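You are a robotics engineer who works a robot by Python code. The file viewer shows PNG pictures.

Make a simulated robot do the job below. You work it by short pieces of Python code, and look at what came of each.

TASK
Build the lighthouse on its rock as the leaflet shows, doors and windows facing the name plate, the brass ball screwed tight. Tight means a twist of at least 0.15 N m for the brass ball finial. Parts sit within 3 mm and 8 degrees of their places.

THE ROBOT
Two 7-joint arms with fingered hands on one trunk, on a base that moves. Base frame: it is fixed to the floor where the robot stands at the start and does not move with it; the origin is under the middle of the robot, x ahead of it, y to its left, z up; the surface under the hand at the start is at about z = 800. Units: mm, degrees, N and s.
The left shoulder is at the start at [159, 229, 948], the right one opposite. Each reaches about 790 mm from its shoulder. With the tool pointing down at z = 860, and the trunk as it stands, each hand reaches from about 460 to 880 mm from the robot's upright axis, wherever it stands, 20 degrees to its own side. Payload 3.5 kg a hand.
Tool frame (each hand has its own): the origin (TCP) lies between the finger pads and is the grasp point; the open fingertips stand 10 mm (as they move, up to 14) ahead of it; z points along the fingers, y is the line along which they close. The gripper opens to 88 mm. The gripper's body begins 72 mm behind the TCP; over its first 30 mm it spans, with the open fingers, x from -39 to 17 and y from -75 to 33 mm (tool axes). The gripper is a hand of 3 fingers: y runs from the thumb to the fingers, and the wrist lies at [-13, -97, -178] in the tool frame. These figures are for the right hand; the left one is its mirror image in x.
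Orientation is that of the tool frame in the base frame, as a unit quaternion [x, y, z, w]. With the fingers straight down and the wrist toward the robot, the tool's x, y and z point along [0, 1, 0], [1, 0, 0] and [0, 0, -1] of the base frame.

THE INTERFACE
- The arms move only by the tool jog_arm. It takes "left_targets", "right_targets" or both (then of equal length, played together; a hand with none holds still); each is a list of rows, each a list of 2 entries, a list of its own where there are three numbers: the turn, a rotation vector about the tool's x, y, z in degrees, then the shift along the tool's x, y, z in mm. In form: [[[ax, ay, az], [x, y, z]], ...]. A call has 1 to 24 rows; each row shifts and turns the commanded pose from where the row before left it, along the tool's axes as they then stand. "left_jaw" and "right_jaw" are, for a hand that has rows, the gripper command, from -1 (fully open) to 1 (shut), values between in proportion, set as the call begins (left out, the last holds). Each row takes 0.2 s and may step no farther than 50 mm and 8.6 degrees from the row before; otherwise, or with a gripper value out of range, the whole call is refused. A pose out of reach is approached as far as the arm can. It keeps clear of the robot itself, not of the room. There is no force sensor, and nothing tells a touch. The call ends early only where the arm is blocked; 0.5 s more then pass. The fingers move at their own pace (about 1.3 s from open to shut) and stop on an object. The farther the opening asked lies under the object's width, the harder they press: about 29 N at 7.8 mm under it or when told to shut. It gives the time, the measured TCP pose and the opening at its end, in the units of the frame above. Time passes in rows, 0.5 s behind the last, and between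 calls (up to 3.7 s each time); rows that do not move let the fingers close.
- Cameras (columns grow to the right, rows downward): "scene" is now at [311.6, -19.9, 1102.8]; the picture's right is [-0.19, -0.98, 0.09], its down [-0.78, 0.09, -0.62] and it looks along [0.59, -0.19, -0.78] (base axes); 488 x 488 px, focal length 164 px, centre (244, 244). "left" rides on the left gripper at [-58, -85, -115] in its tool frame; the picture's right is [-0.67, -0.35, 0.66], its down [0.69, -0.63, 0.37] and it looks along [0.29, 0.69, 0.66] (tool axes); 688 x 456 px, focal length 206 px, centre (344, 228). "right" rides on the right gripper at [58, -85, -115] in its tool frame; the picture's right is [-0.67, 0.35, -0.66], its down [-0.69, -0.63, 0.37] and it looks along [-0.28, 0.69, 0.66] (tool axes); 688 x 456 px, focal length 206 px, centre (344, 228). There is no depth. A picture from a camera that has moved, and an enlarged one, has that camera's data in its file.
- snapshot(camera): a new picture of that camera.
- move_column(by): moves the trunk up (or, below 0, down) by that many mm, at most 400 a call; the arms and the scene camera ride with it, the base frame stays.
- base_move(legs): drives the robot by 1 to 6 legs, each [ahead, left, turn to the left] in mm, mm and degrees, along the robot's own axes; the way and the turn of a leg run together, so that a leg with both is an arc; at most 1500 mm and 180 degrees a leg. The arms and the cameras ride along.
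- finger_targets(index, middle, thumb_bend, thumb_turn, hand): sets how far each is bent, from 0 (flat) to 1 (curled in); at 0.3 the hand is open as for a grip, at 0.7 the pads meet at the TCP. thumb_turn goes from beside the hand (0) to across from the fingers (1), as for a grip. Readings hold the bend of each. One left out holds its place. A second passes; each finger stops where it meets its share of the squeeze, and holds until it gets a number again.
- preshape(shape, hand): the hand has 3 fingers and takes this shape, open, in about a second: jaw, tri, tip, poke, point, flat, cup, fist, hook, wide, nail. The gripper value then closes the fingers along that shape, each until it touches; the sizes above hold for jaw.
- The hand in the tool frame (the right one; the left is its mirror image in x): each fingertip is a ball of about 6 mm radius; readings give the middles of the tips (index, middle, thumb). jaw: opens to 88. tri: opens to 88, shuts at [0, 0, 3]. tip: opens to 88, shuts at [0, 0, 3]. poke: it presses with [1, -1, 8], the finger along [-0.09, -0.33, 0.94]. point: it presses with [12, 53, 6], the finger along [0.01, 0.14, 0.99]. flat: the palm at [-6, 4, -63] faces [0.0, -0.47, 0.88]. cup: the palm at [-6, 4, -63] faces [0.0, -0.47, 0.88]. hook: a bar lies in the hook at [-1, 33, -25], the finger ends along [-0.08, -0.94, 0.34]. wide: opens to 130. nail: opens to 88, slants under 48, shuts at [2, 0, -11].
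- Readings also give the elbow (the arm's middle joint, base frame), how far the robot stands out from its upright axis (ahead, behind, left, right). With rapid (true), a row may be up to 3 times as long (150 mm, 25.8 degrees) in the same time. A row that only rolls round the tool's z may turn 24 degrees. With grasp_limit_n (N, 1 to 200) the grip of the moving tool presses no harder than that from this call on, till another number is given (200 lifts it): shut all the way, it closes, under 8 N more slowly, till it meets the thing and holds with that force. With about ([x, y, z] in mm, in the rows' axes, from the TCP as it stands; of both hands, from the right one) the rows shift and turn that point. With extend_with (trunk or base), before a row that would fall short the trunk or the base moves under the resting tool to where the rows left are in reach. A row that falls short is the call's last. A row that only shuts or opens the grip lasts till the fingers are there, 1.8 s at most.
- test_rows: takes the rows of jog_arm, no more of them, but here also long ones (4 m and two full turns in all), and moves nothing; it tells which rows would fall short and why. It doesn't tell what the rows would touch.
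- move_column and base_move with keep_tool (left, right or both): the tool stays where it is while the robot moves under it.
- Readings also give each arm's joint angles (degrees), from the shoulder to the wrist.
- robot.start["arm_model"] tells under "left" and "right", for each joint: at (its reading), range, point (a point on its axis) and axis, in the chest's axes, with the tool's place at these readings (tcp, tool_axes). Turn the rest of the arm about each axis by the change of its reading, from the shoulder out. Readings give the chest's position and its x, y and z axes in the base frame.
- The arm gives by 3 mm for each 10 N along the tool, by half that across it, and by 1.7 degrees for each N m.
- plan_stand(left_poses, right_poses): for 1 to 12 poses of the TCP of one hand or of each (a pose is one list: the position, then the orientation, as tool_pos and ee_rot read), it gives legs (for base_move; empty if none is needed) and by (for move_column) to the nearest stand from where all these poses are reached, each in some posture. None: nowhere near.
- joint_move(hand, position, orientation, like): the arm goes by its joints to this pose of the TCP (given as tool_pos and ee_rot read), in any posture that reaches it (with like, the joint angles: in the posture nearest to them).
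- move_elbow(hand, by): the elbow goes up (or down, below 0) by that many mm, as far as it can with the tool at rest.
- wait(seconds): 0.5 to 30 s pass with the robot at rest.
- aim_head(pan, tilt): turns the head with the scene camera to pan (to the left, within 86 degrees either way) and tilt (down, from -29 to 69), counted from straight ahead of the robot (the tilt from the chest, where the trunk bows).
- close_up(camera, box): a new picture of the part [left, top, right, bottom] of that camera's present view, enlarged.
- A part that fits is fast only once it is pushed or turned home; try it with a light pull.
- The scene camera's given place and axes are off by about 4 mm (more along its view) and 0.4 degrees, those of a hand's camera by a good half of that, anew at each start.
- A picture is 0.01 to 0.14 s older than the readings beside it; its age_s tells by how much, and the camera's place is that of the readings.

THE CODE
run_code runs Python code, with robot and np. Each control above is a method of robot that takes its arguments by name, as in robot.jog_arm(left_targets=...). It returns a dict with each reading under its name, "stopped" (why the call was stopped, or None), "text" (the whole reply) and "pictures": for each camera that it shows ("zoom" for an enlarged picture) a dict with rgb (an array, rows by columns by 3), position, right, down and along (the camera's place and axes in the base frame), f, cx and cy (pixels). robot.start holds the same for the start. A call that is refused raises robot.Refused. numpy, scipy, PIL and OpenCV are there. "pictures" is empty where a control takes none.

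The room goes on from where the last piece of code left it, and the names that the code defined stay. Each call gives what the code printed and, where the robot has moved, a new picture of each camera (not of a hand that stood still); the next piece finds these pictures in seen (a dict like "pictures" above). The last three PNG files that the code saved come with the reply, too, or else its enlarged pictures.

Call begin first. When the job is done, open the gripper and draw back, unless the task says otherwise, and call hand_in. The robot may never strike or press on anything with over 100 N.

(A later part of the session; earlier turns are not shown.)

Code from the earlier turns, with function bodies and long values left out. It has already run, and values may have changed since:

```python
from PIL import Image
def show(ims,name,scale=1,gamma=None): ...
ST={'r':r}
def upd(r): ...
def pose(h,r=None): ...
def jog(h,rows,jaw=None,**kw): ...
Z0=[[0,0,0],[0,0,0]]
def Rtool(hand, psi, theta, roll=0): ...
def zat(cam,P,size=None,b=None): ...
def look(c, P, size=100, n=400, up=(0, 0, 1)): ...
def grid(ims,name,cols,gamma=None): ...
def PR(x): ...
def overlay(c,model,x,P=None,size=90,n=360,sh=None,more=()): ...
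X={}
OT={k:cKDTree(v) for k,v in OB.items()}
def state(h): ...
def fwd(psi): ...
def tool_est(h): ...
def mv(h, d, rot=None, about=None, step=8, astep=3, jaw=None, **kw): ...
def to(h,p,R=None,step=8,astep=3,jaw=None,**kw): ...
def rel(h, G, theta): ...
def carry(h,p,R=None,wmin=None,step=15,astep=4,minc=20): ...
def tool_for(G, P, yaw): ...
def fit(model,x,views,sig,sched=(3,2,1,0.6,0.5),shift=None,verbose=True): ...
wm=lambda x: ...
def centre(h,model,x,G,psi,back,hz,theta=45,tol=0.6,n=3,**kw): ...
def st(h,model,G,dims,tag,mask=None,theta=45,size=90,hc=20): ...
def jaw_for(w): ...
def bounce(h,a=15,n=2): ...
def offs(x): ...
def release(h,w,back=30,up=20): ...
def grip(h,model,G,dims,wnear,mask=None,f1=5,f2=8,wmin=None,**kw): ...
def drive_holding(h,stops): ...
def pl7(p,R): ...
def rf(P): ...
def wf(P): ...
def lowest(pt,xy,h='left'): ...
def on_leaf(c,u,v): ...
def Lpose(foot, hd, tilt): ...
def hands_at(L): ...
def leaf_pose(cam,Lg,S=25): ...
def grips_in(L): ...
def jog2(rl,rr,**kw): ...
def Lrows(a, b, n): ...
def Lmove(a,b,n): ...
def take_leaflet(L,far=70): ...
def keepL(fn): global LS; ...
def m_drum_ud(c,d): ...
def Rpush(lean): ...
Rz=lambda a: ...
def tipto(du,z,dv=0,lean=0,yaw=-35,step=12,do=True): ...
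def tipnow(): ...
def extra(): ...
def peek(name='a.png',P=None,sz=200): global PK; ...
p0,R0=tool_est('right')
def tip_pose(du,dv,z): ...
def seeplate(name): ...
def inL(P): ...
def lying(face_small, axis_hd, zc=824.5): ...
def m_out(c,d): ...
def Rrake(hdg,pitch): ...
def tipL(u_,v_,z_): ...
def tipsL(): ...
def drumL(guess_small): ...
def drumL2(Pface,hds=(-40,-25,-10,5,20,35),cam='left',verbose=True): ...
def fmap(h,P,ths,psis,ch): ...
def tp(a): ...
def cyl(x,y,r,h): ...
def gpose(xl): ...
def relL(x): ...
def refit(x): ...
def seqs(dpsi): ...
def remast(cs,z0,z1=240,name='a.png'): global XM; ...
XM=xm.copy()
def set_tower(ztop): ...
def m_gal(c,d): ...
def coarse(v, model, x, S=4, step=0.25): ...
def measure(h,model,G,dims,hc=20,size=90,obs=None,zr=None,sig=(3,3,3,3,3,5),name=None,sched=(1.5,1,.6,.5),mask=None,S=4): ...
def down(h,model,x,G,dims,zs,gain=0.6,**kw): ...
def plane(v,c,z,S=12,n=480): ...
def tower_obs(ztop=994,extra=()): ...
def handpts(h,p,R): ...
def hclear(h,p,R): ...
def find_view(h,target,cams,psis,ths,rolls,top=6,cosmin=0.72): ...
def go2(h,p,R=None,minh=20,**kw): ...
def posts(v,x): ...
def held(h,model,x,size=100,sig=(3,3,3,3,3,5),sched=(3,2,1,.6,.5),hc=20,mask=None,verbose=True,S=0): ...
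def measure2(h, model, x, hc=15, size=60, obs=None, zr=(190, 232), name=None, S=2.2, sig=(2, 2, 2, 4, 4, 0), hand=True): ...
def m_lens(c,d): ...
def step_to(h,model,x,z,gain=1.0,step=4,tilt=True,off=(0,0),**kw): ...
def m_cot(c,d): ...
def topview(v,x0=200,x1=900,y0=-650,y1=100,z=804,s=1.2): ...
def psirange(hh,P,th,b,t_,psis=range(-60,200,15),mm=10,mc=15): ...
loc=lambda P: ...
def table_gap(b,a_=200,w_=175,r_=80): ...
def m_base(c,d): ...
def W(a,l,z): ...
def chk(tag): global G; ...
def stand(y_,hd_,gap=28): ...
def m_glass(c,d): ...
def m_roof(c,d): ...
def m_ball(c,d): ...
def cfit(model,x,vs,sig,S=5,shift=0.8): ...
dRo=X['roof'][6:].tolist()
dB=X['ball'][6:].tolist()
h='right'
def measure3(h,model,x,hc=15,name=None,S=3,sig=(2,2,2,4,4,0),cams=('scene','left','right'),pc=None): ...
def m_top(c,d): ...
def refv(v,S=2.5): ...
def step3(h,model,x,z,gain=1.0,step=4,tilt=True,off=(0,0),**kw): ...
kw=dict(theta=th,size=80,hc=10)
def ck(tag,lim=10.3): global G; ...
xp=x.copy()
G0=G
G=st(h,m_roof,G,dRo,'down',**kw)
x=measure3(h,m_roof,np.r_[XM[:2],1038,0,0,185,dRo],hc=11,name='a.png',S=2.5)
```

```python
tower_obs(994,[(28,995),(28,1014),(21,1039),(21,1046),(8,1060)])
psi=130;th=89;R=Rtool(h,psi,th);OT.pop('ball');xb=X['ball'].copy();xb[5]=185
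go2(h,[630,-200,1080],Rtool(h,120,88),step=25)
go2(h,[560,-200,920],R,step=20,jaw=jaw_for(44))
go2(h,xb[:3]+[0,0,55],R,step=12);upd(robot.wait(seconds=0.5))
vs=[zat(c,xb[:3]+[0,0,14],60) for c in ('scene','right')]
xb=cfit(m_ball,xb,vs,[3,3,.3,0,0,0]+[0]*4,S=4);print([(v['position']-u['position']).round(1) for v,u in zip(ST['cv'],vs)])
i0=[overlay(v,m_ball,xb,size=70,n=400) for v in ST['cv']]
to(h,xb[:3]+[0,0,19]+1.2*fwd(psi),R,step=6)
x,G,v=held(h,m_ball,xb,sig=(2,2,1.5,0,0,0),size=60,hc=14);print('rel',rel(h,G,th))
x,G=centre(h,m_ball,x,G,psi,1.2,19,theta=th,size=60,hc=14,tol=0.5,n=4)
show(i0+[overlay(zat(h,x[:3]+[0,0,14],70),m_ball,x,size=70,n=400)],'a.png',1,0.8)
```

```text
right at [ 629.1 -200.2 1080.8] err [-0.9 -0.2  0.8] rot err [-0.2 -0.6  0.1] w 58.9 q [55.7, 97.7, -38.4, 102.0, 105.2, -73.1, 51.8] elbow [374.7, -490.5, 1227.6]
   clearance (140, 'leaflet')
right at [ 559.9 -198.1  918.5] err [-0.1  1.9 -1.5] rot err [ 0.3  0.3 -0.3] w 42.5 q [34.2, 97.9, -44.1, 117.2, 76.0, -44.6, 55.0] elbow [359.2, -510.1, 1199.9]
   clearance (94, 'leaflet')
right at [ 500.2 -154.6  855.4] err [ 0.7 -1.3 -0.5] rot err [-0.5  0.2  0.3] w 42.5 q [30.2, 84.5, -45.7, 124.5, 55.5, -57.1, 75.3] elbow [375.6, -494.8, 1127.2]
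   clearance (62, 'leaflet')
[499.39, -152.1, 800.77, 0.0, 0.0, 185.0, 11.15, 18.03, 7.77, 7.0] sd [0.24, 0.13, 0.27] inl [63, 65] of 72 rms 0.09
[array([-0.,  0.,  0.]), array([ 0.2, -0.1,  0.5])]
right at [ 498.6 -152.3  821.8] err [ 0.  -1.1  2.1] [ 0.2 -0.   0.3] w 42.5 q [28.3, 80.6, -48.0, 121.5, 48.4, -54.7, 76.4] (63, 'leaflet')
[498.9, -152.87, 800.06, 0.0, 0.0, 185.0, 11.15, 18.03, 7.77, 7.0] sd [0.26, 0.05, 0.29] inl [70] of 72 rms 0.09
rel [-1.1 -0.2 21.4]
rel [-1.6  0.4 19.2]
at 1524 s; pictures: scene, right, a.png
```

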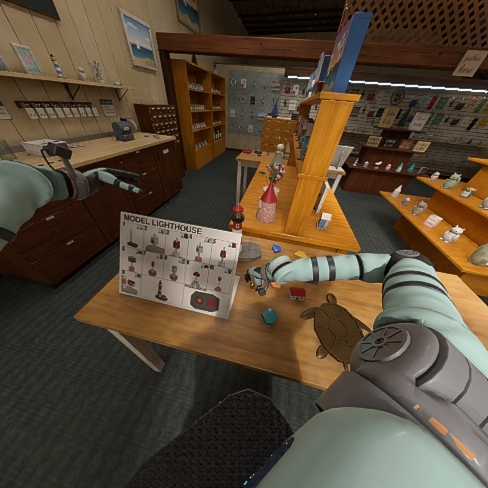

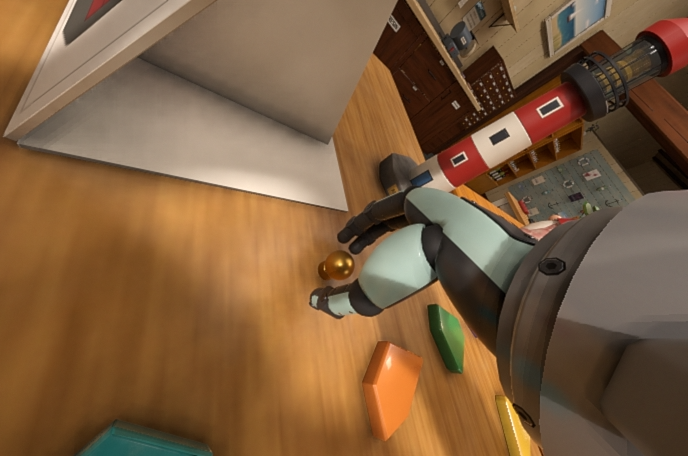

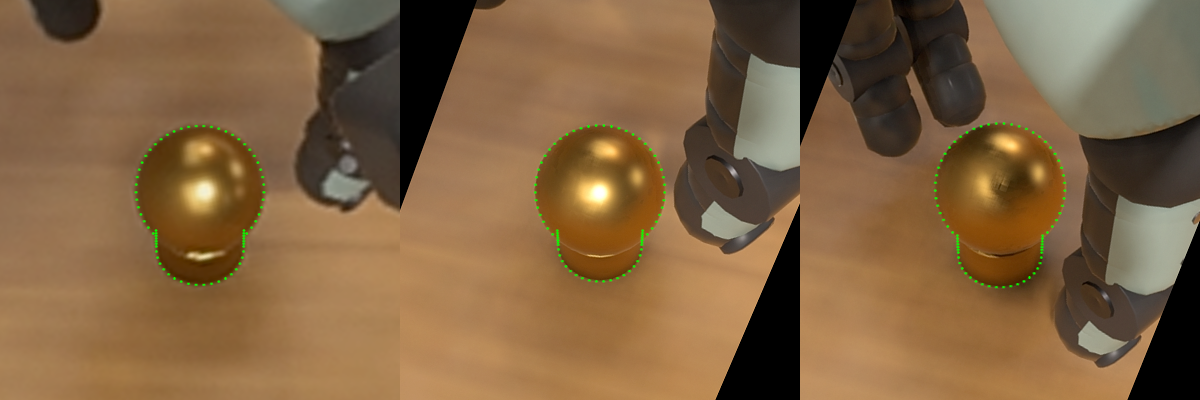

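```python
kw=dict(theta=th,size=60,hc=14)
jog(h,[Z0],jaw=jaw_for(30),grasp_limit_n=4)
jog(h,[Z0]*5,jaw=jaw_for(10),grasp_limit_n=4);G=st(h,m_ball,G,dB,'closed',**kw)
i1=overlay(ST['gv'][0],m_ball,ST['gv'][1],size=70,n=450)
show([i1],'a.png',1,0.8)
assert ST['r']['right_gripper_width']>10.8
jog(h,[Z0]*3,jaw=jaw_for(10),grasp_limit_n=7)
mv(h,[1,-2,6],step=3);G=st(h,m_ball,G,dB,'lifted',**kw)
upd(robot.wait(seconds=2));bounce(h,8,2);G=st(h,m_ball,G,dB,'tested',**kw)
show([i1,overlay(ST['gv'][0],m_ball,ST['gv'][1],size=70,n=450)],'a.png',1,0.8)
```

```text
closed t 1526.5 w 17.0 rel [-2.1  0.4 18.8] z 798.0 tilt [ 1.3 -0.8] yaw -175.1 inl [50] [[4.9, 13.1, 3.3], [-9.8, 14.3, 2.4], [-0.3, -14.9, 1.6]]
lifted t 1528.3 w 15.3 rel [-1.3 -0.1 17.7] z 808.1 tilt [ 2.5 -0.5] yaw -175.1 inl [54] [[4.9, 12.5, 2.4], [-9.8, 14.3, 2.4], [0.0, -13.8, 1.7]]
tested t 1532.1 w 15.9 rel [-1.8 -0.3 17.2] z 806.2 tilt [ 1.1 -0.6] yaw -175.0 inl [54] [[4.9, 12.5, 2.4], [-9.8, 13.1, 2.7], [0.0, -13.8, 1.7]]
at 1532 s; pictures: scene, right, a.png
```

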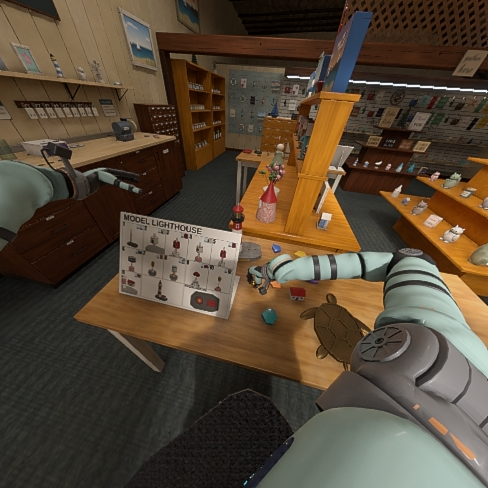

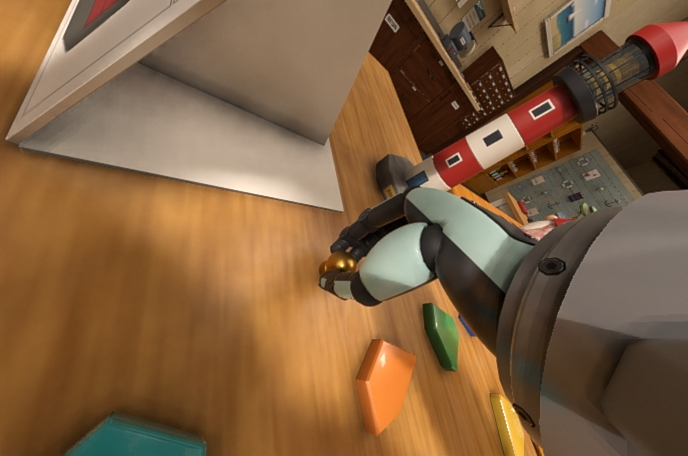

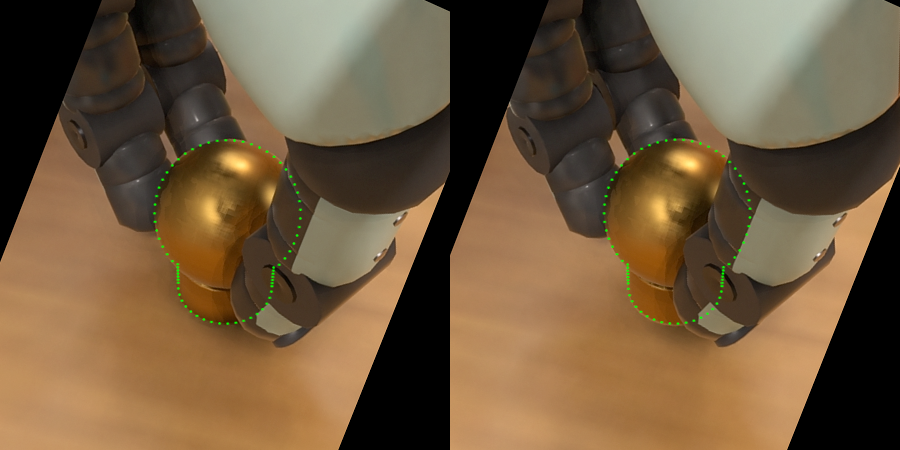

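```python
yw=ST['gv'][1][5]%360
carry(h,*tool_for(G,[560,-195,870],yw),step=15,minc=15)
carry(h,*tool_for(G,[670,-150,1060],yw+15),step=20)
carry(h,*tool_for(G,[685,-100,1082],yw+25),step=15)
carry(h,*tool_for(G,[XM[0],XM[1],1080],yw+32),step=12);G=st(h,m_ball,G,dB,'over',**kw)
XR=np.r_[XM[:2],1038.6,0,0,0,dRo]
def refv(v,S=2.5):
    # the view, shifted so that the roof lies at XR
    o,r,u,s=coarse(v,m_roof,XR,S+1);v=dict(v,position=v['position']-o[0]*r-o[1]*u)
    fit(m_roof,XR,[v],[0]*11,(1,.6,.5),shift=[0.7],verbose=False);v=dict(v,position=v['position']+ST['sh'][0]);return v,ST['inl'][0]
def measure4(x,name=None,S=3,sig=(2,2,2,4,4,0),cams=('scene','left','right'),quiet=False):
    model=m_ball;x=np.array(x,float);vs=[];ms=[];A=[np.eye(3)/3.0];b=[np.zeros(3)];c0=[XM[0],XM[1],1070]
    for c in cams:
        v0=zat(c,c0,85);v,n=refv(v0);ms.append(n);vs.append(v)
        o,r,u,s=coarse(v,model,x,S);A+=[r[None]/0.25,u[None]/0.4];b+=[[o[0]/0.25],[o[1]/0.4]]
    d=np.linalg.lstsq(np.vstack(A),np.concatenate(b),rcond=None)[0];x[:3]+=d
    x=fit(model,x,vs,list(sig)+[0]*(len(x)-6),(1.5,1,.6,.5,.4),shift=[[0.1,0.1,0.1] if c!='right' else [0.3,0.3,0.3] for c in cams],verbose=False);sh=ST['sh'].copy()
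    p,R=PR(x);cz=p+R[:,2]*18.03
    if not quiet: print('off',x[:2]-XM[:2],'gap %.2f'%(cz[2]-18.03-XR[2]-21.84),'tilt',x[3:5],'centre',cz[:2]-XM[:2],'| inl',ST['inl'],'ref',ms,'w',ST['r']['right_gripper_width'],'t',ST['r']['time'])
    ST['mv']=(vs,sh)
    if name: grid([overlay(v,model,x,c0,80,450,s,more=[(m_roof,XR)]) for v,s in zip(vs,sh)],name,3,0.8)
    return x
x=measure4(ST['gv'][1],name='a.png',S=4)
print(ST['r']["right joints allow a turn about the tool's z of"] if "right joints allow a turn about the tool's z of" in ST['r'] else ST['r']['text'][-600:])
print(robot.test_rows(right_targets=[[[0,0,10],[0,0,0]]]*17)['text'][:500])
```

```text
right at [ 559.9 -192.3  887.1] err [ 0.6  0.9 -0. ] [ 0.1 -0.3 -0.5] w 15.8 q [34.4, 93.4, -46.8, 115.6, 70.1, -45.6, 57.7] (86, 'leaflet')
right at [ 670.  -147.3 1076.4] err [ 1.3  1.1 -0.7] [ 0.2 -0.  -0.1] w 15.6 q [67.8, 82.1, -43.6, 80.1, 118.2, -79.3, 16.6] (115, 'mast')
right at [ 682.   -98.4 1098.7] err [-1.5  0.3 -0.5] [-0.2  0.1  0.3] w 15.6 q [77.3, 70.8, -44.0, 65.6, 122.2, -89.6, 7.6] (99, 'mast')
right at [ 690.6  -66.1 1097.7] err [ 0.1 -0.7  0.5] [-0.2 -0.1  0. ] w 15.6 q [81.8, 62.8, -43.9, 54.6, 123.3, -93.6, -0.7] (84, 'mast')
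over t 1540.0 w 15.6 rel [-1.6 -1.3 15.2] z 1082.0 tilt [-0.5 -0.2] yaw -143.0 inl [48] [[4.9, 12.5, 2.4], [-9.8, 13.1, 2.7], [0.0, -13.8, 1.7]]
off [-4.   0.9] gap 20.57 tilt [-2.5  1.3] centre [-3.6  1.7] | inl [38, 50, 54] ref [106, 120, 90] w 15.6 t 1540.0
[130.0, -20.0]
right hand would fall short: row 15, 16, 17 (row 15: the arm is stretched; short by 3.0 mm and 10.0 degrees; no clear posture reaches the last pose from here; it does with the base 100.0 mm ahead and 0.0 to the left; it does with the tool turned by [18.0, -24.0, 0.0] degrees about the base axes; with extend_with the robot looks for a place from which the rows are in reach)
right fingertips at the last pose, as now bent (base frame): [[694.0, -79.0, 1096.0], [679.0, -78.0, 1096.0], [692.0, -52.0,
at 1540 s; pictures: scene, right, a.png
```

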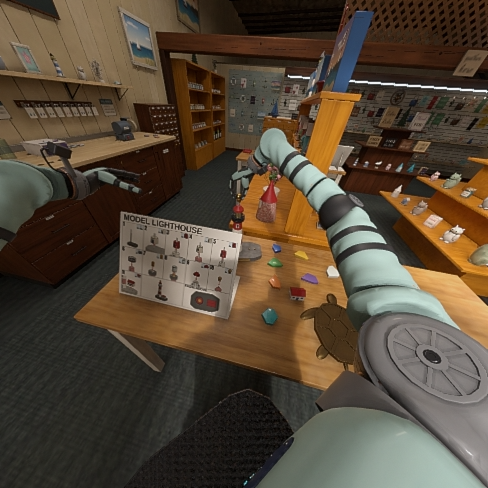

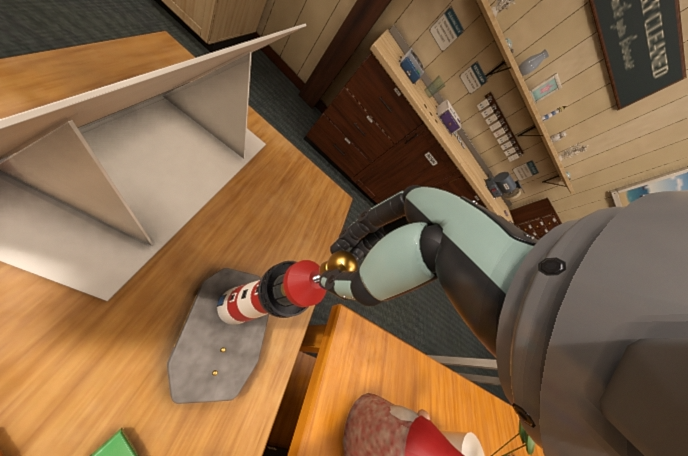

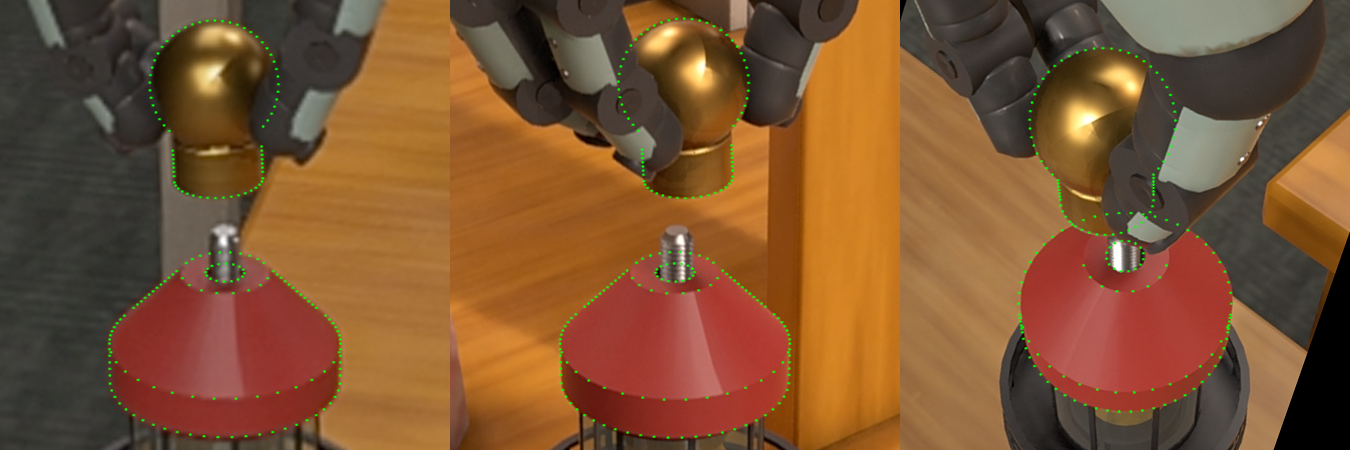

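```python
ZT=XR[2]+21.84
def step4(x,gap,gain=1.0,step=3,tilt=True,**kw):
    d=np.r_[(XM[:2]-x[:2])*gain,ZT+gap-x[2]];rot=-np.r_[x[3:5],0]*gain*tilt
    mv('right',d,rot,about=x[:3],step=step,astep=2);xp=x.copy();xp[:3]+=d;xp[3:5]+=rot[:2]
    return measure4(xp,**kw)
x=step4(x,11.5,S=2.5)
for i in range(3):
    if offs(x)[0]<0.6 and offs(x)[1]<2.5: break
    x=step4(x,11,gain=0.7,S=2)
x=measure4(x,name='a.png',S=1.5);G=st(h,m_ball,G,dB,'above',**kw)
```

```text
off [-1.1  1. ] gap 11.29 tilt [0.2 0.5] centre [-1.   0.9] | inl [43, 51, 50] ref [107, 118, 82] w 15.6 t 1541.2
off [-0.8  0. ] gap 11.61 tilt [0.3 0.3] centre [-0.7 -0.1] | inl [45, 52, 50] ref [107, 116, 82] w 15.6 t 1541.6
off [ 0.1 -0.7] gap 10.78 tilt [0.3 0.2] centre [ 0.2 -0.8] | inl [41, 50, 53] ref [102, 121, 87] w 15.6 t 1542.1
off [ 0.8 -0.5] gap 10.12 tilt [ 0.  -0.2] centre [ 0.7 -0.6] | inl [43, 50, 51] ref [101, 120, 86] w 15.6 t 1542.5
off [ 0.8 -0.5] gap 10.13 tilt [-0.  -0.1] centre [ 0.8 -0.5] | inl [42, 48, 51] ref [101, 120, 87] w 15.6 t 1542.5
above t 1542.5 w 15.6 rel [-1.3 -1.6 15.1] z 1071.3 tilt [ 1.2 -1.1] yaw -142.7 inl [52] [[4.9, 12.5, 2.4], [-9.8, 13.1, 2.7], [0.0, -13.8, 1.7]]
at 1543 s; pictures: scene, right, a.png
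```

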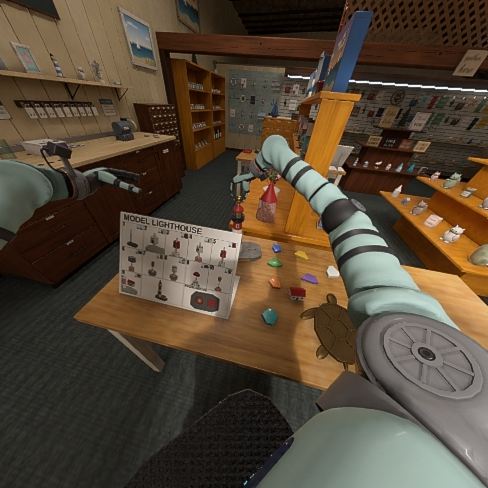

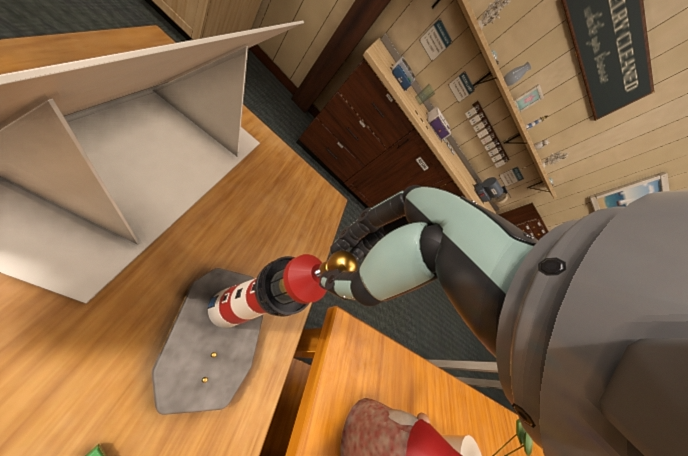

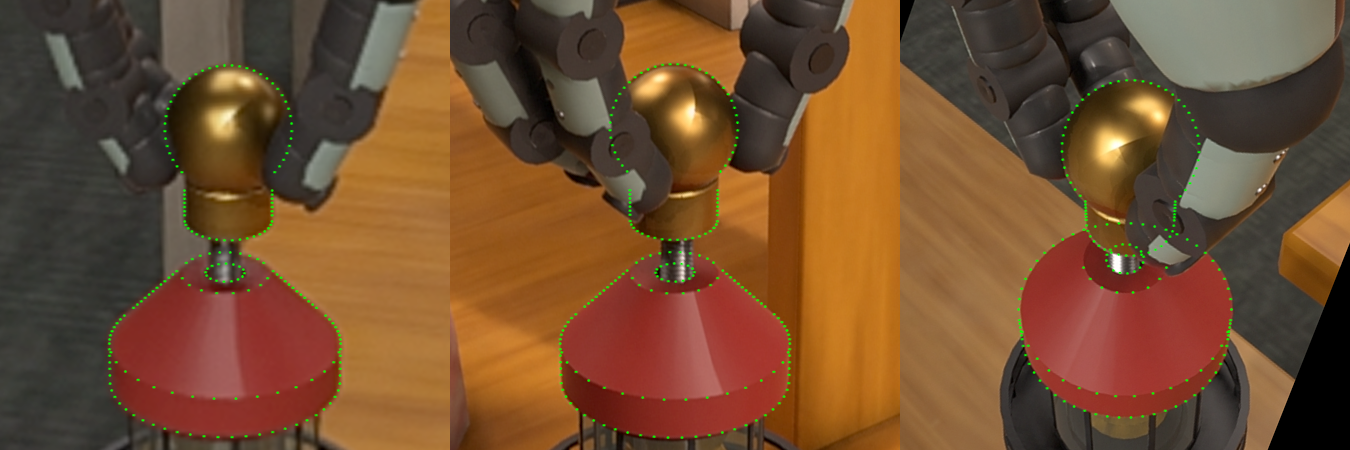

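```python
G0=G
for i in range(6):
    g0=x[2]-ZT
    mv(h,np.r_[(XM[:2]-x[:2])*0.5,-1.5],step=1.5);xp=x.copy();xp[2]-=1.0
    x=measure4(xp,S=2,name='a.png');G=st(h,m_ball,G,dB,'  hand',**kw)
    if G0[0][2]-G[0][2]>1.2 or offs(x)[1]>5 or x[2]-ZT<1.5: break
```

```text
off [ 1.  -0.2] gap 9.81 tilt [ 0.3 -1.1] centre [ 0.6 -0.3] | inl [42, 43, 25] ref [101, 120, 34] w 15.6 t 1543.0
  hand t 1543.0 w 15.6 rel [-1.2 -1.6 15.1] z 1070.8 tilt [ 1.2 -1.1] yaw -142.8 inl [49] [[4.9, 12.5, 2.4], [-9.8, 13.1, 2.7], [0.0, -13.8, 1.7]]
off [ 0.2 -0.1] gap 8.61 tilt [ 0.1 -0.1] centre [ 0.2 -0.2] | inl [43, 47, 53] ref [93, 116, 87] w 15.6 t 1543.7
  hand t 1543.7 w 15.6 rel [-1.3 -1.7 15. ] z 1069.8 tilt [ 1.  -0.9] yaw -142.9 inl [47] [[4.9, 12.5, 2.4], [-9.8, 13.1, 2.7], [0.0, -13.8, 1.7]]
off [ 0.2 -0.1] gap 7.29 tilt [ 0.3 -1.5] centre [-0.3 -0.2] | inl [44, 45, 25] ref [96, 113, 34] w 15.6 t 1544.2
  hand t 1544.2 w 15.6 rel [-1.2 -1.9 14.9] z 1068.4 tilt [ 0.7 -0.9] yaw -142.9 inl [49] [[4.9, 12.5, 2.4], [-9.8, 13.1, 2.7], [0.0, -13.8, 1.7]]
off [-0.5  0.7] gap 6.09 tilt [ 0.1 -0.1] centre [-0.5  0.7] | inl [42, 45, 53] ref [96, 110, 82] w 15.6 t 1544.8
  hand t 1544.8 w 15.6 rel [-1.2 -1.9 14.9] z 1067.0 tilt [ 0.7 -0.8] yaw -142.7 inl [48] [[4.9, 12.5, 2.4], [-9.8, 13.1, 2.7], [0.0, -13.8, 1.7]]
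off [-0.6 -0. ] gap 3.82 tilt [-0.5  0.8] centre [-0.3  0.2] | inl [41, 46, 51] ref [85, 108, 81] w 15.5 t 1545.4
  hand t 1545.4 w 15.5 rel [-1.2 -1.9 14.9] z 1064.9 tilt [ 0.8 -0.8] yaw -142.8 inl [48] [[4.9, 12.5, 2.4], [-9.8, 13.1, 2.7], [0.0, -13.8, 1.7]]
off [-0.8 -0.1] gap 2.98 tilt [-0.4  0.7] centre [-0.6  0.1] | inl [45, 50, 52] ref [93, 102, 79] w 15.6 t 1546.1
  hand t 1546.1 w 15.6 rel [-0.9 -1.8 15.1] z 1064.3 tilt [ 0.9 -0.7] yaw -142.7 inl [50] [[4.9, 12.5, 2.4], [-9.1, 13.1, 2.5], [0.0, -13.8, 1.7]]
at 1546 s; pictures: scene, right, a.png
```

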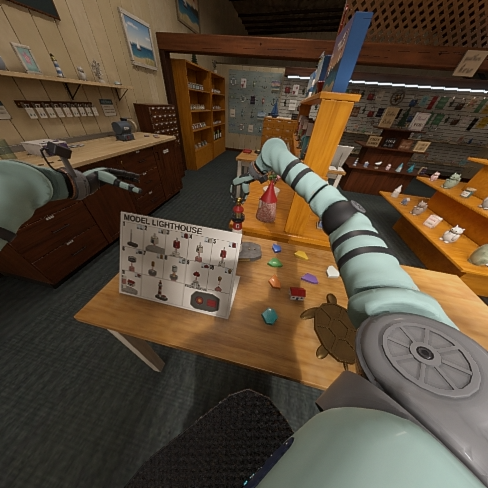

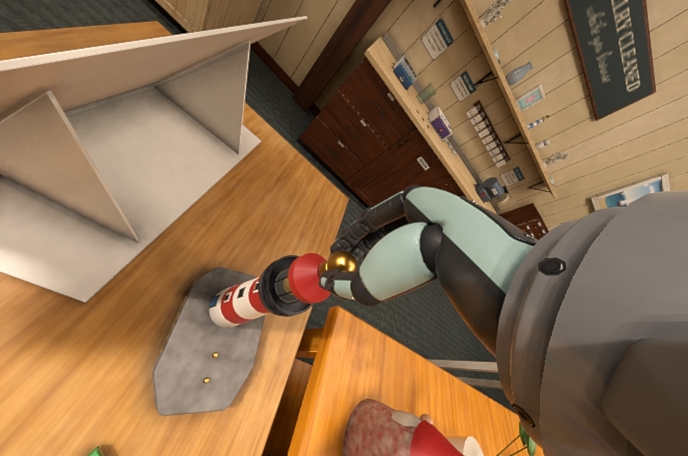

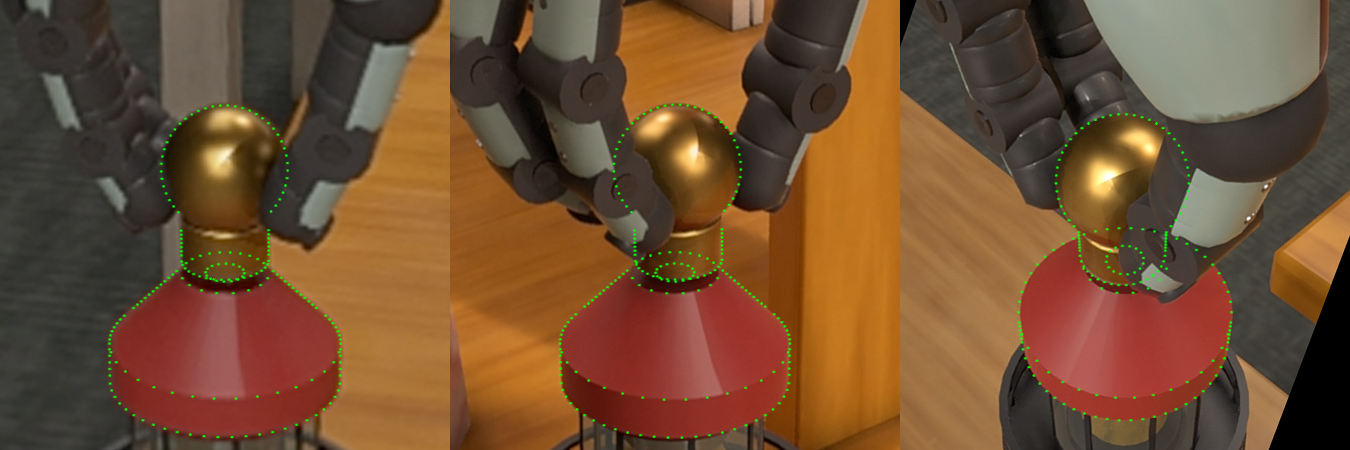

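```python
import inspect
x=measure4(x,'b1.png')
grid([look(c,[692,-66.6,1060],120,500) if False else zat(c,[692,-66.6,1060],120)['rgb'] for c in ('scene','left','right')],'b2.png',3,0.7)
```

```text
off [-0.8 -0.1] gap 2.97 tilt [-0.4  0.8] centre [-0.6  0.1] | inl [45, 49, 50] ref [87, 103, 79] w 15.6 t 1546.1
at 1546 s; pictures: b1.png
```

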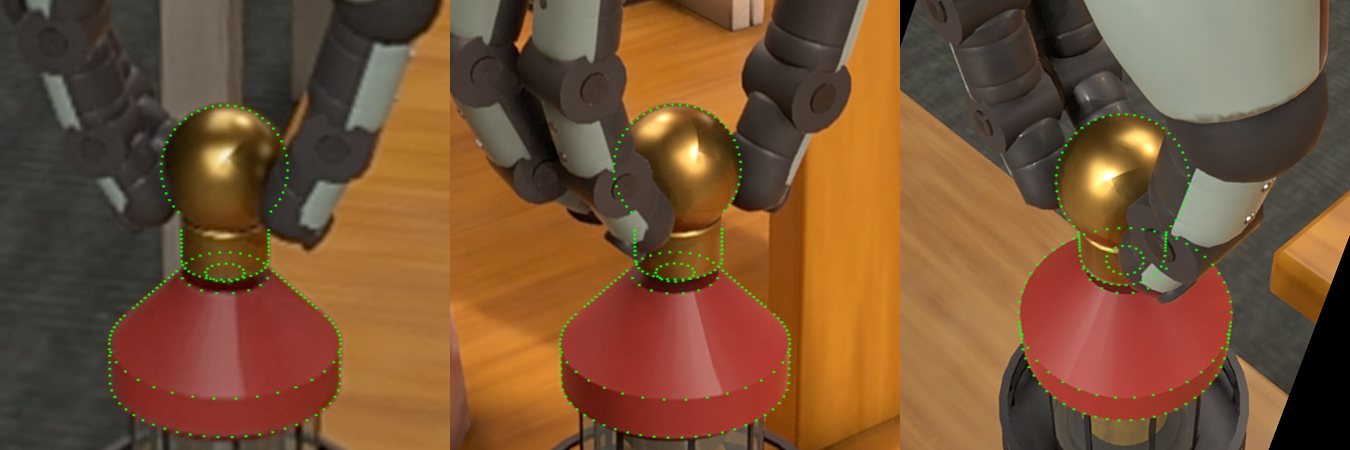

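```python
for i in range(2):
    p0=tool_est('right')[0]
    mv('right',[0.3,0,-1.0]);robot.wait(0.5)
    x=measure4(x+np.r_[0,0,-0.5,np.zeros(7)],'b1.png')
    G=st(h,m_ball,G,dB,'lower',**kw);print(tool_est(h)[0]-p0,ST['r']['stopped'])
```

```text
Traceback (most recent call last):
  File "code233", line 3, in <module>
    mv('right',[0.3,0,-1.0]);robot.wait(0.5)
                             ~~~~~~~~~~^^^^^
TypeError: Robot.__getattr__.<locals>.call() takes 0 positional arguments but 1 was given
at 1546 s; pictures: scene
```

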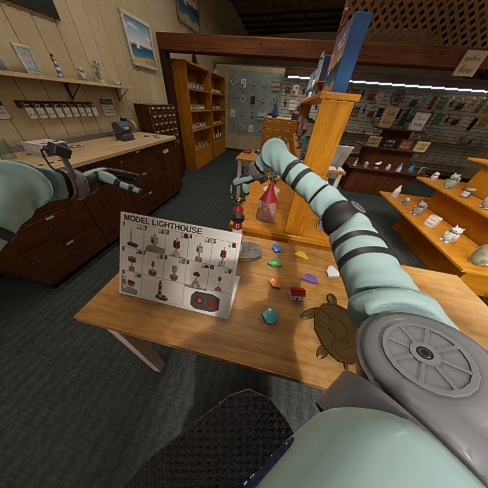

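```python
def wait(s=0.5): return upd(robot.wait(seconds=s))
wait()
x=measure4(x+np.r_[0,0,-0.5,np.zeros(7)],'b1.png')
G=st(h,m_ball,G,dB,'lower',**kw);print(tool_est(h)[0]-p0,ST['r']['stopped'])
z=robot.close_up(camera='scene',box=[115,250,195,330])['pictures']['zoom'];Image.fromarray(z['rgb']).resize((900,900),Image.LANCZOS).save('lf.png')
```

```text
off [-0.9 -0. ] gap 2.95 tilt [0.2 1.1] centre [-0.5 -0.1] | inl [43, 50, 44] ref [91, 102, 79] w 15.6 t 1547.0
lower t 1547.0 w 15.6 rel [-1.  -1.8 13.2] z 1065.5 tilt [ 1.6 -1.3] yaw -142.9 inl [55] [[4.9, 12.5, 2.4], [-9.1, 13.1, 2.5], [0.3, -12.9, 1.9]]
[ 0.1  0.2 -0.7] None
at 1547 s; pictures: scene, b1.png, lf.png
```

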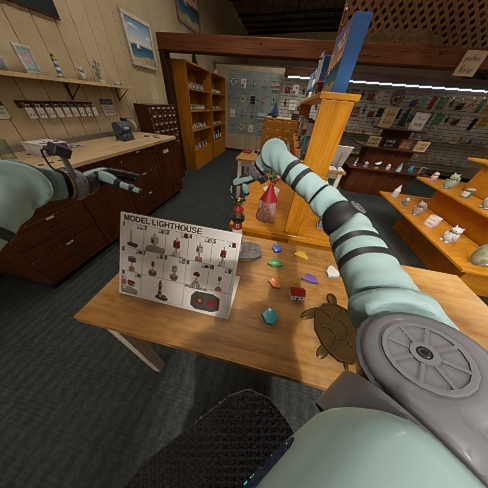

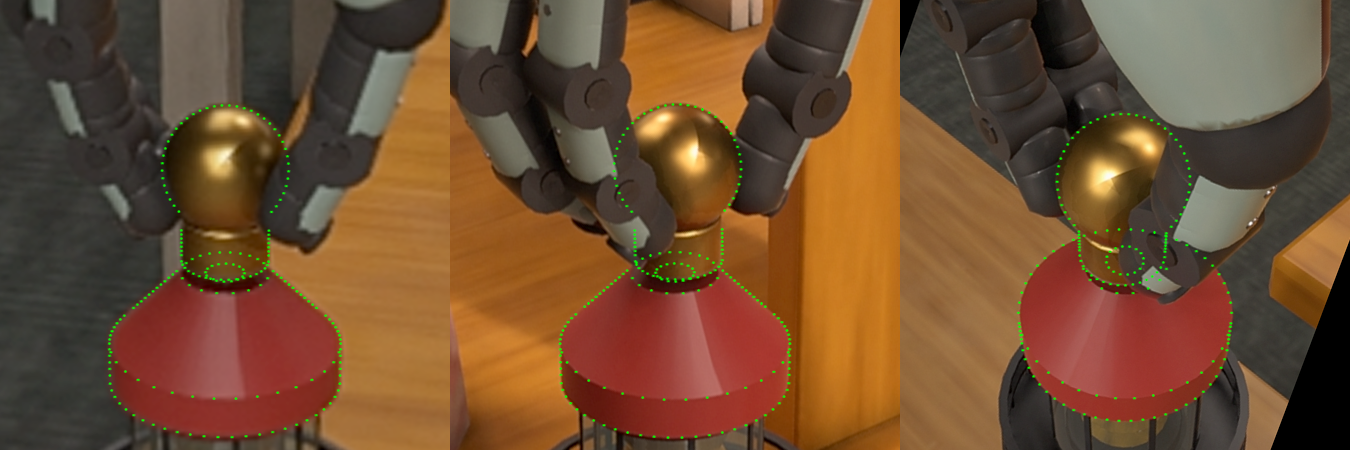

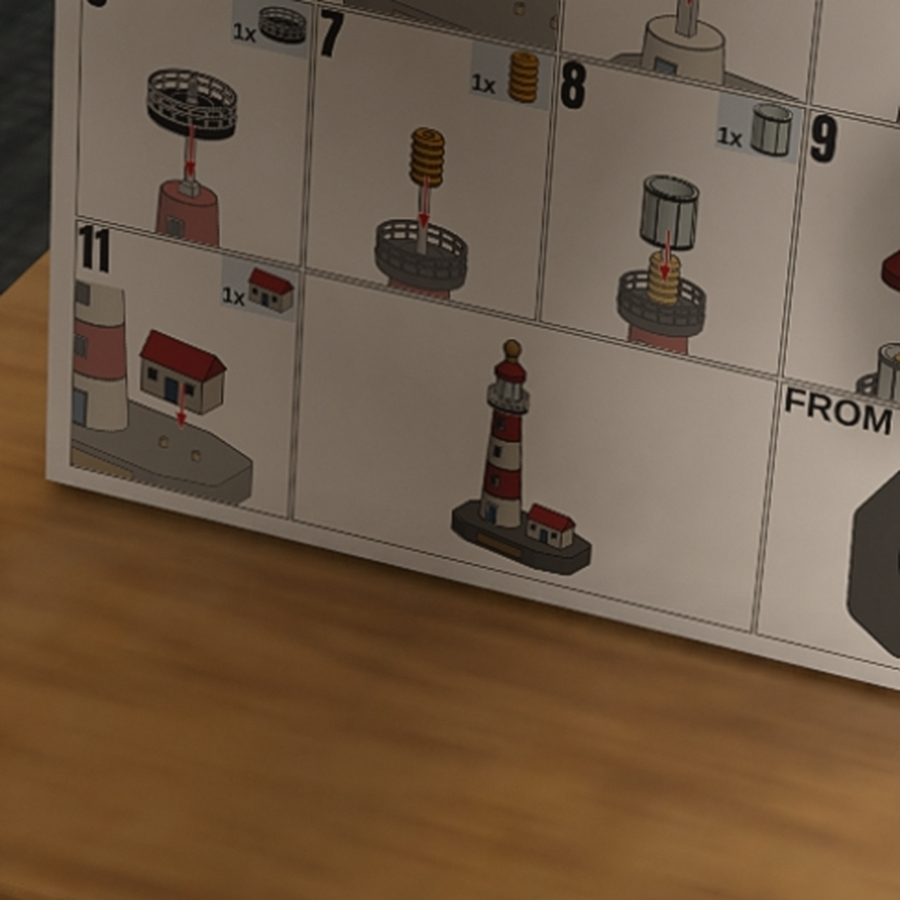

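```python
z=robot.close_up(camera='scene',box=[175,225,255,305])['pictures']['zoom'];im=(255*(z['rgb']/255.)**0.7).astype(np.uint8);Image.fromarray(im).resize((1000,1000),Image.LANCZOS).save('lf.png')
```

```text
at 1547 s; pictures: lf.png
```

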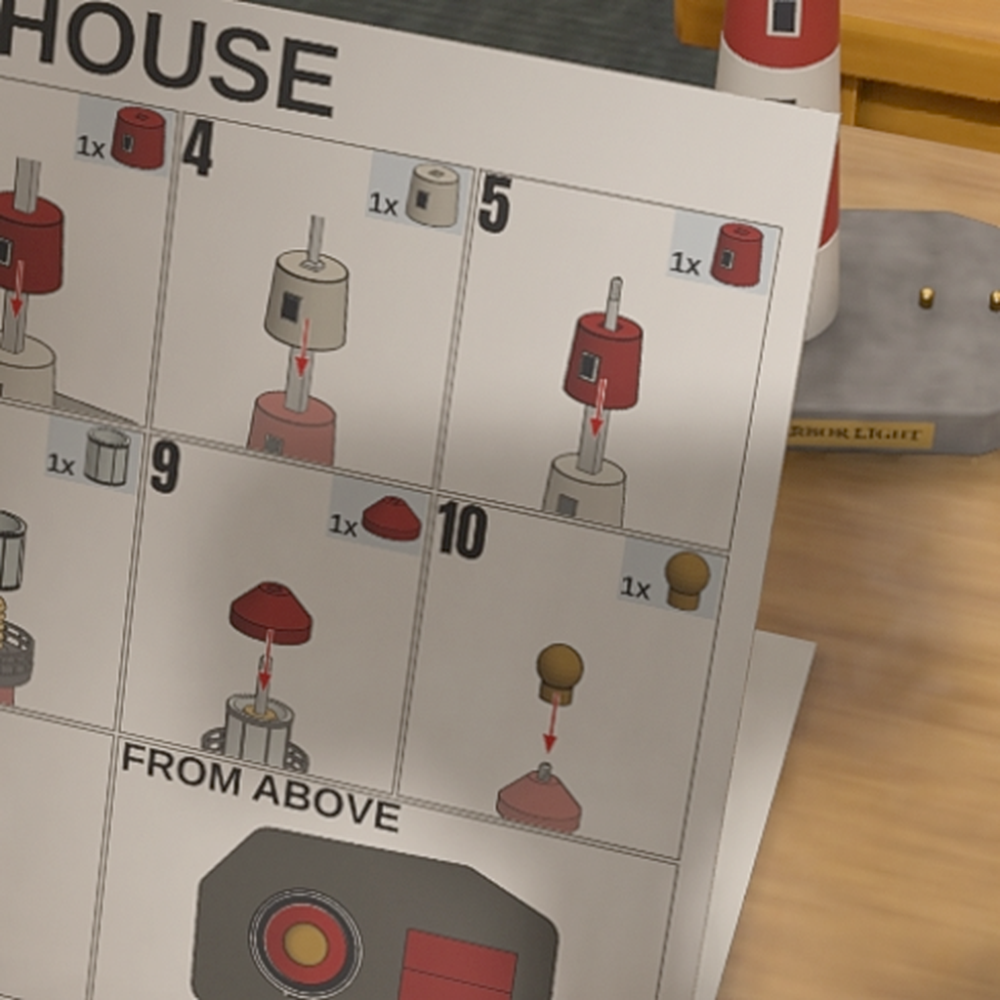

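```python
def psi_of(h):
    R=pose(h)[1];y=R[:,1];return (np.degrees(np.arctan2(y[1],y[0]))+(90 if h=='right' else -90))%360
AB=np.array([-1.5,-0.8,0.0])
def turn(deg,dz=0,astep=6,jaw=None,**k):
    p,R=tool_est('right');c=p+R@AB
    return mv('right',[0,0,dz],[0,0,-deg],about=c,astep=astep,jaw=jaw,**k)
print(psi_of('right'),state('right'))
for i in range(2):
    r=turn(25,-0.1);print(r['stopped'],'psi',psi_of('right'),r['right_tool_pos'],r['right_joint angles'])
    x=measure4(x,'b1.png');G=st(h,m_ball,G,dB,'turn',**kw)
```

```text
162.40115659208044 (66, 'mast')
None psi 137.29809118985247 [694.5, -65.4, 1079.7] [77.2, 69.2, -48.6, 72.3, 103.7, -78.7, 29.8]
off [-0.8 -0.1] gap 2.83 tilt [0.1 1.1] centre [-0.4 -0.1] | inl [37, 47, 49] ref [82, 104, 77] w 14.6 t 1548.3
turn t 1548.3 w 14.6 rel [-0.8 -2.3 12.6] z 1065.5 tilt [ 1.5 -2.5] yaw -168.0 inl [50] [[5.4, 11.3, 3.4], [-9.1, 13.1, 2.5], [-0.1, -14.1, 1.7]]
None psi 112.28387549364912 [695.0, -65.2, 1079.2] [82.1, 69.6, -57.4, 78.9, 91.1, -85.0, 66.7]
off [-0.5  0. ] gap 2.78 tilt [-0.2 -0.4] centre [-0.6  0.1] | inl [33, 41, 48] ref [96, 103, 84] w 14.8 t 1549.7
turn t 1549.7 w 14.8 rel [-0.2 -2.4 12. ] z 1065.5 tilt [ 0.1 -2.5] yaw 167.0 inl [49] [[5.4, 12.3, 3.5], [-9.1, 13.1, 2.5], [-0.5, -13.5, 2.0]]
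at 1550 s; pictures: scene, right, b1.png
```

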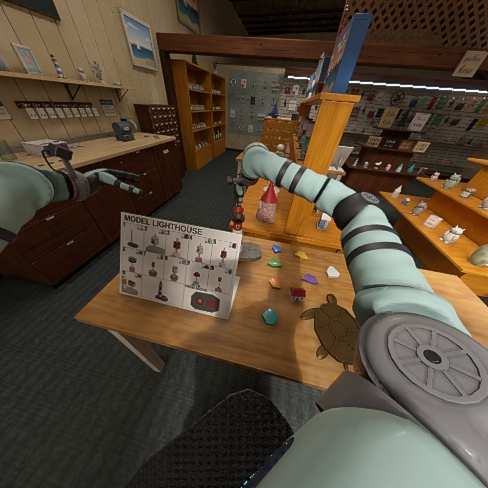

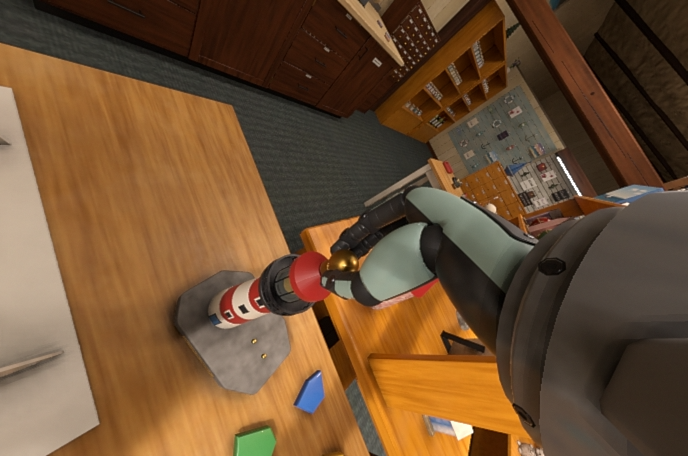

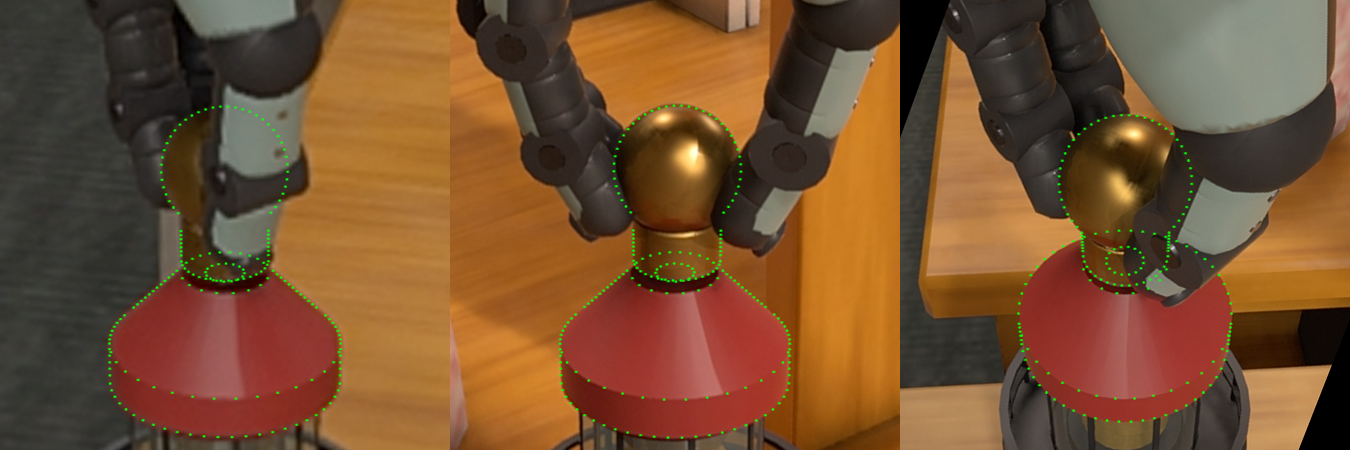

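```python
print(ST['r']['right joints allow a turn about the tool\'s z of'] if 'right joints allow a turn about the tool\'s z of' in ST['r'] else list(ST['r'].keys()))
for i in range(2):
    r=turn(25,0.3);print(r['stopped'],'psi',psi_of('right'),r['right_tool_pos'],r['right_joint angles'],state('right'))
    x=measure4(x,'b1.png');G=st(h,m_ball,G,dB,'turn',**kw)
print(ST['r']['text'])
```

```text
[90.0, -70.0]
None psi 87.41609462652973 [696.3, -66.2, 1079.2] [87.9, 64.8, -63.9, 76.3, 90.1, -102.0, 99.1] (66, 'mast')
off [-0.6  0.1] gap 2.40 tilt [1.4 2.2] centre [ 0.1 -0.3] | inl [43, 45, 45] ref [90, 102, 80] w 14.7 t 1550.9
turn t 1550.9 w 14.7 rel [ 0.8 -2.6 11.3] z 1066.8 tilt [-1.1 -2.4] yaw 142.1 inl [50] [[5.4, 12.3, 3.5], [-9.1, 13.1, 2.5], [1.2, -13.4, 1.9]]
None psi 62.27015322417894 [697.4, -66.6, 1079.8] [93.4, 57.3, -70.1, 66.6, 97.3, -119.9, 128.1] (65, 'mast')
off [ 0.2 -1. ] gap 2.10 tilt [-2.1  0.7] centre [ 0.5 -0.4] | inl [32, 39, 25] ref [94, 109, 31] w 14.6 t 1552.3
turn t 1552.3 w 14.6 rel [ 0.9 -2.8 12.4] z 1065.9 tilt [-1.6 -1.5] yaw 117.1 inl [57] [[5.4, 12.3, 3.5], [-8.6, 12.2, 3.3], [1.4, -14.1, 1.9]]
time: 1552.3
left_tool_pos: [539.0, 208.7, 1181.5]
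left_ee_rot: [0.4, 0.725, -0.271, 0.49]
left_gripper_width: 86.4
left_shape: jaw
left_bend: [0.3, 0.3, 0.3, 0.97]
left_fingertips: [[-5.1, 49.0, 1.5], [9.4, 49.8, 3.3], [0.6, -49.8, 0.7]]
left_joint angles: [81.8, 28.9, -35.3, 64.9, 93.4, -50.9, 73.5]
left_elbow: [97.3, 301.5, 1129.1]
right_tool_pos: [697.4, -66.6, 1079.8]
right_ee_rot: [0.856, 0.517, 0.003, 0.015]
right_gripper_width: 14.6
right_shape: jaw
right_bend: [0.65, 0.65, 0.62, 1.0]
right_fingertips: [[5.4, 12.3, 3.5], [-8.6, 12.2, 3.3], [1.4, -14.1, 1.9]]
right_joint angles: [93.4, 57.3, -70.1, 66.6, 97.3, -119.9, 128.1]
right_elbow: [451.2, -274.9, 1220.9]
right joints allow a turn about the tool's z of: [30.0, -120.0]
trunk travel left (down, up): [-240.0, 214.0]
robot x, y, heading: [-40.4, -137.3, 34.8]
stands out: [740.0, 264.0, 362.0, 457.0]
chest position: [-31.2, -133.3, 1162.9]
chest axes: [[0.8127, 0.5684, -0.1283], [-0.5732, 0.8194, -0.0001], [0.1051, 0.0737, 0.9917]]
head pan, tilt: [-31.9, 35.0]
at 1552 s; pictures: scene, right, b1.png
```

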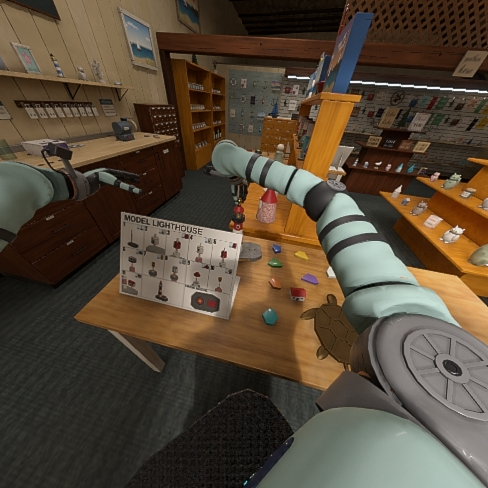

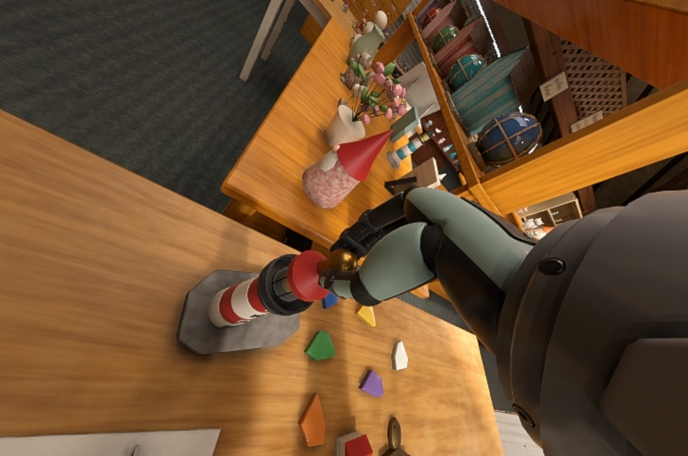

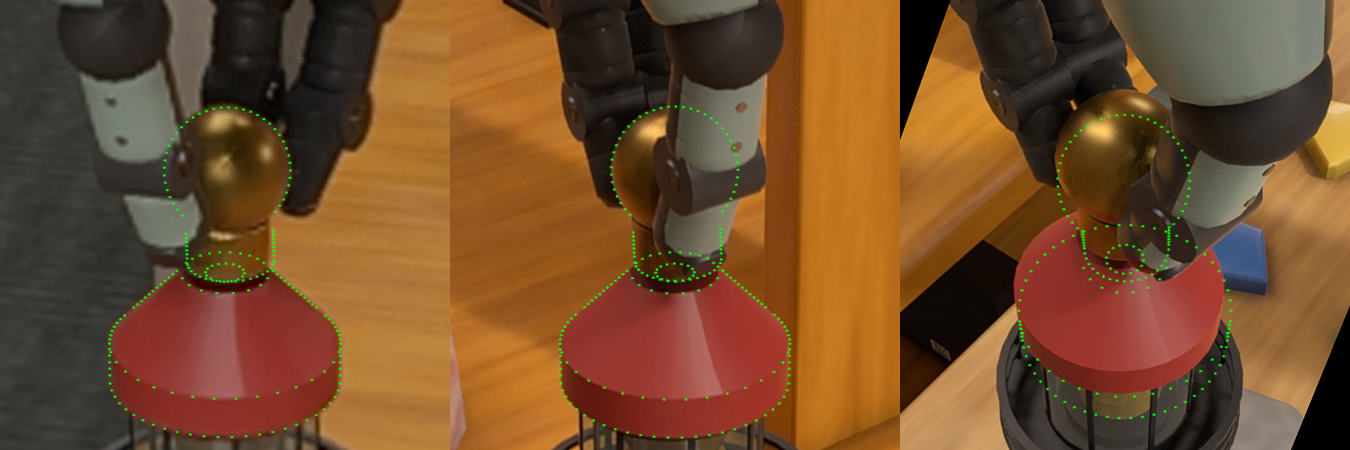

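```python
print([k for k in X], )
r=jog('right',[Z0]*2,jaw_for(48));print(r['right_gripper_width'],r['right_fingertips'])
r=mv('right',[0,0,6]);
r=turn(-50);print(psi_of('right'),r['right_tool_pos']);wait()
x=measure4(x,'b1.png');G=st(h,m_ball,G,dB,'open',**kw)
grid([zat(c,[700,-100,830],260) for c in ('scene','left','right')],'b2.png',3,0.8)
```

```text
['wbig', 'rbig', 'rsmall', 'wbig_old', 'wsmall', 'wsmall_seated', 'rsmall_seated', 'gal_seated', 'lens_seated', 'cot', 'glass', 'roof', 'ball', 'glass_seated', 'roof_seated']
46.3 [[5.1, 29.6, 4.4], [-8.6, 29.6, 3.5], [-0.4, -30.0, 2.6]]
112.18885249520716 [696.7, -68.3, 1086.6]
off [-0.9 -0.1] gap 2.69 tilt [0.4 1.7] centre [-0.4 -0.2] | inl [40, 66, 67] ref [87, 103, 79] w 46.3 t 1557.9
open t 1557.9 w 46.3 rel [-0.7 -3.3  9.6] z 1075.7 tilt [-0.1 -3.7] yaw 166.8 inl [28] [[5.1, 29.6, 4.4], [-8.6, 29.6, 3.5], [-0.4, -30.0, 2.6]]
at 1558 s; pictures: scene, right, b1.png
```

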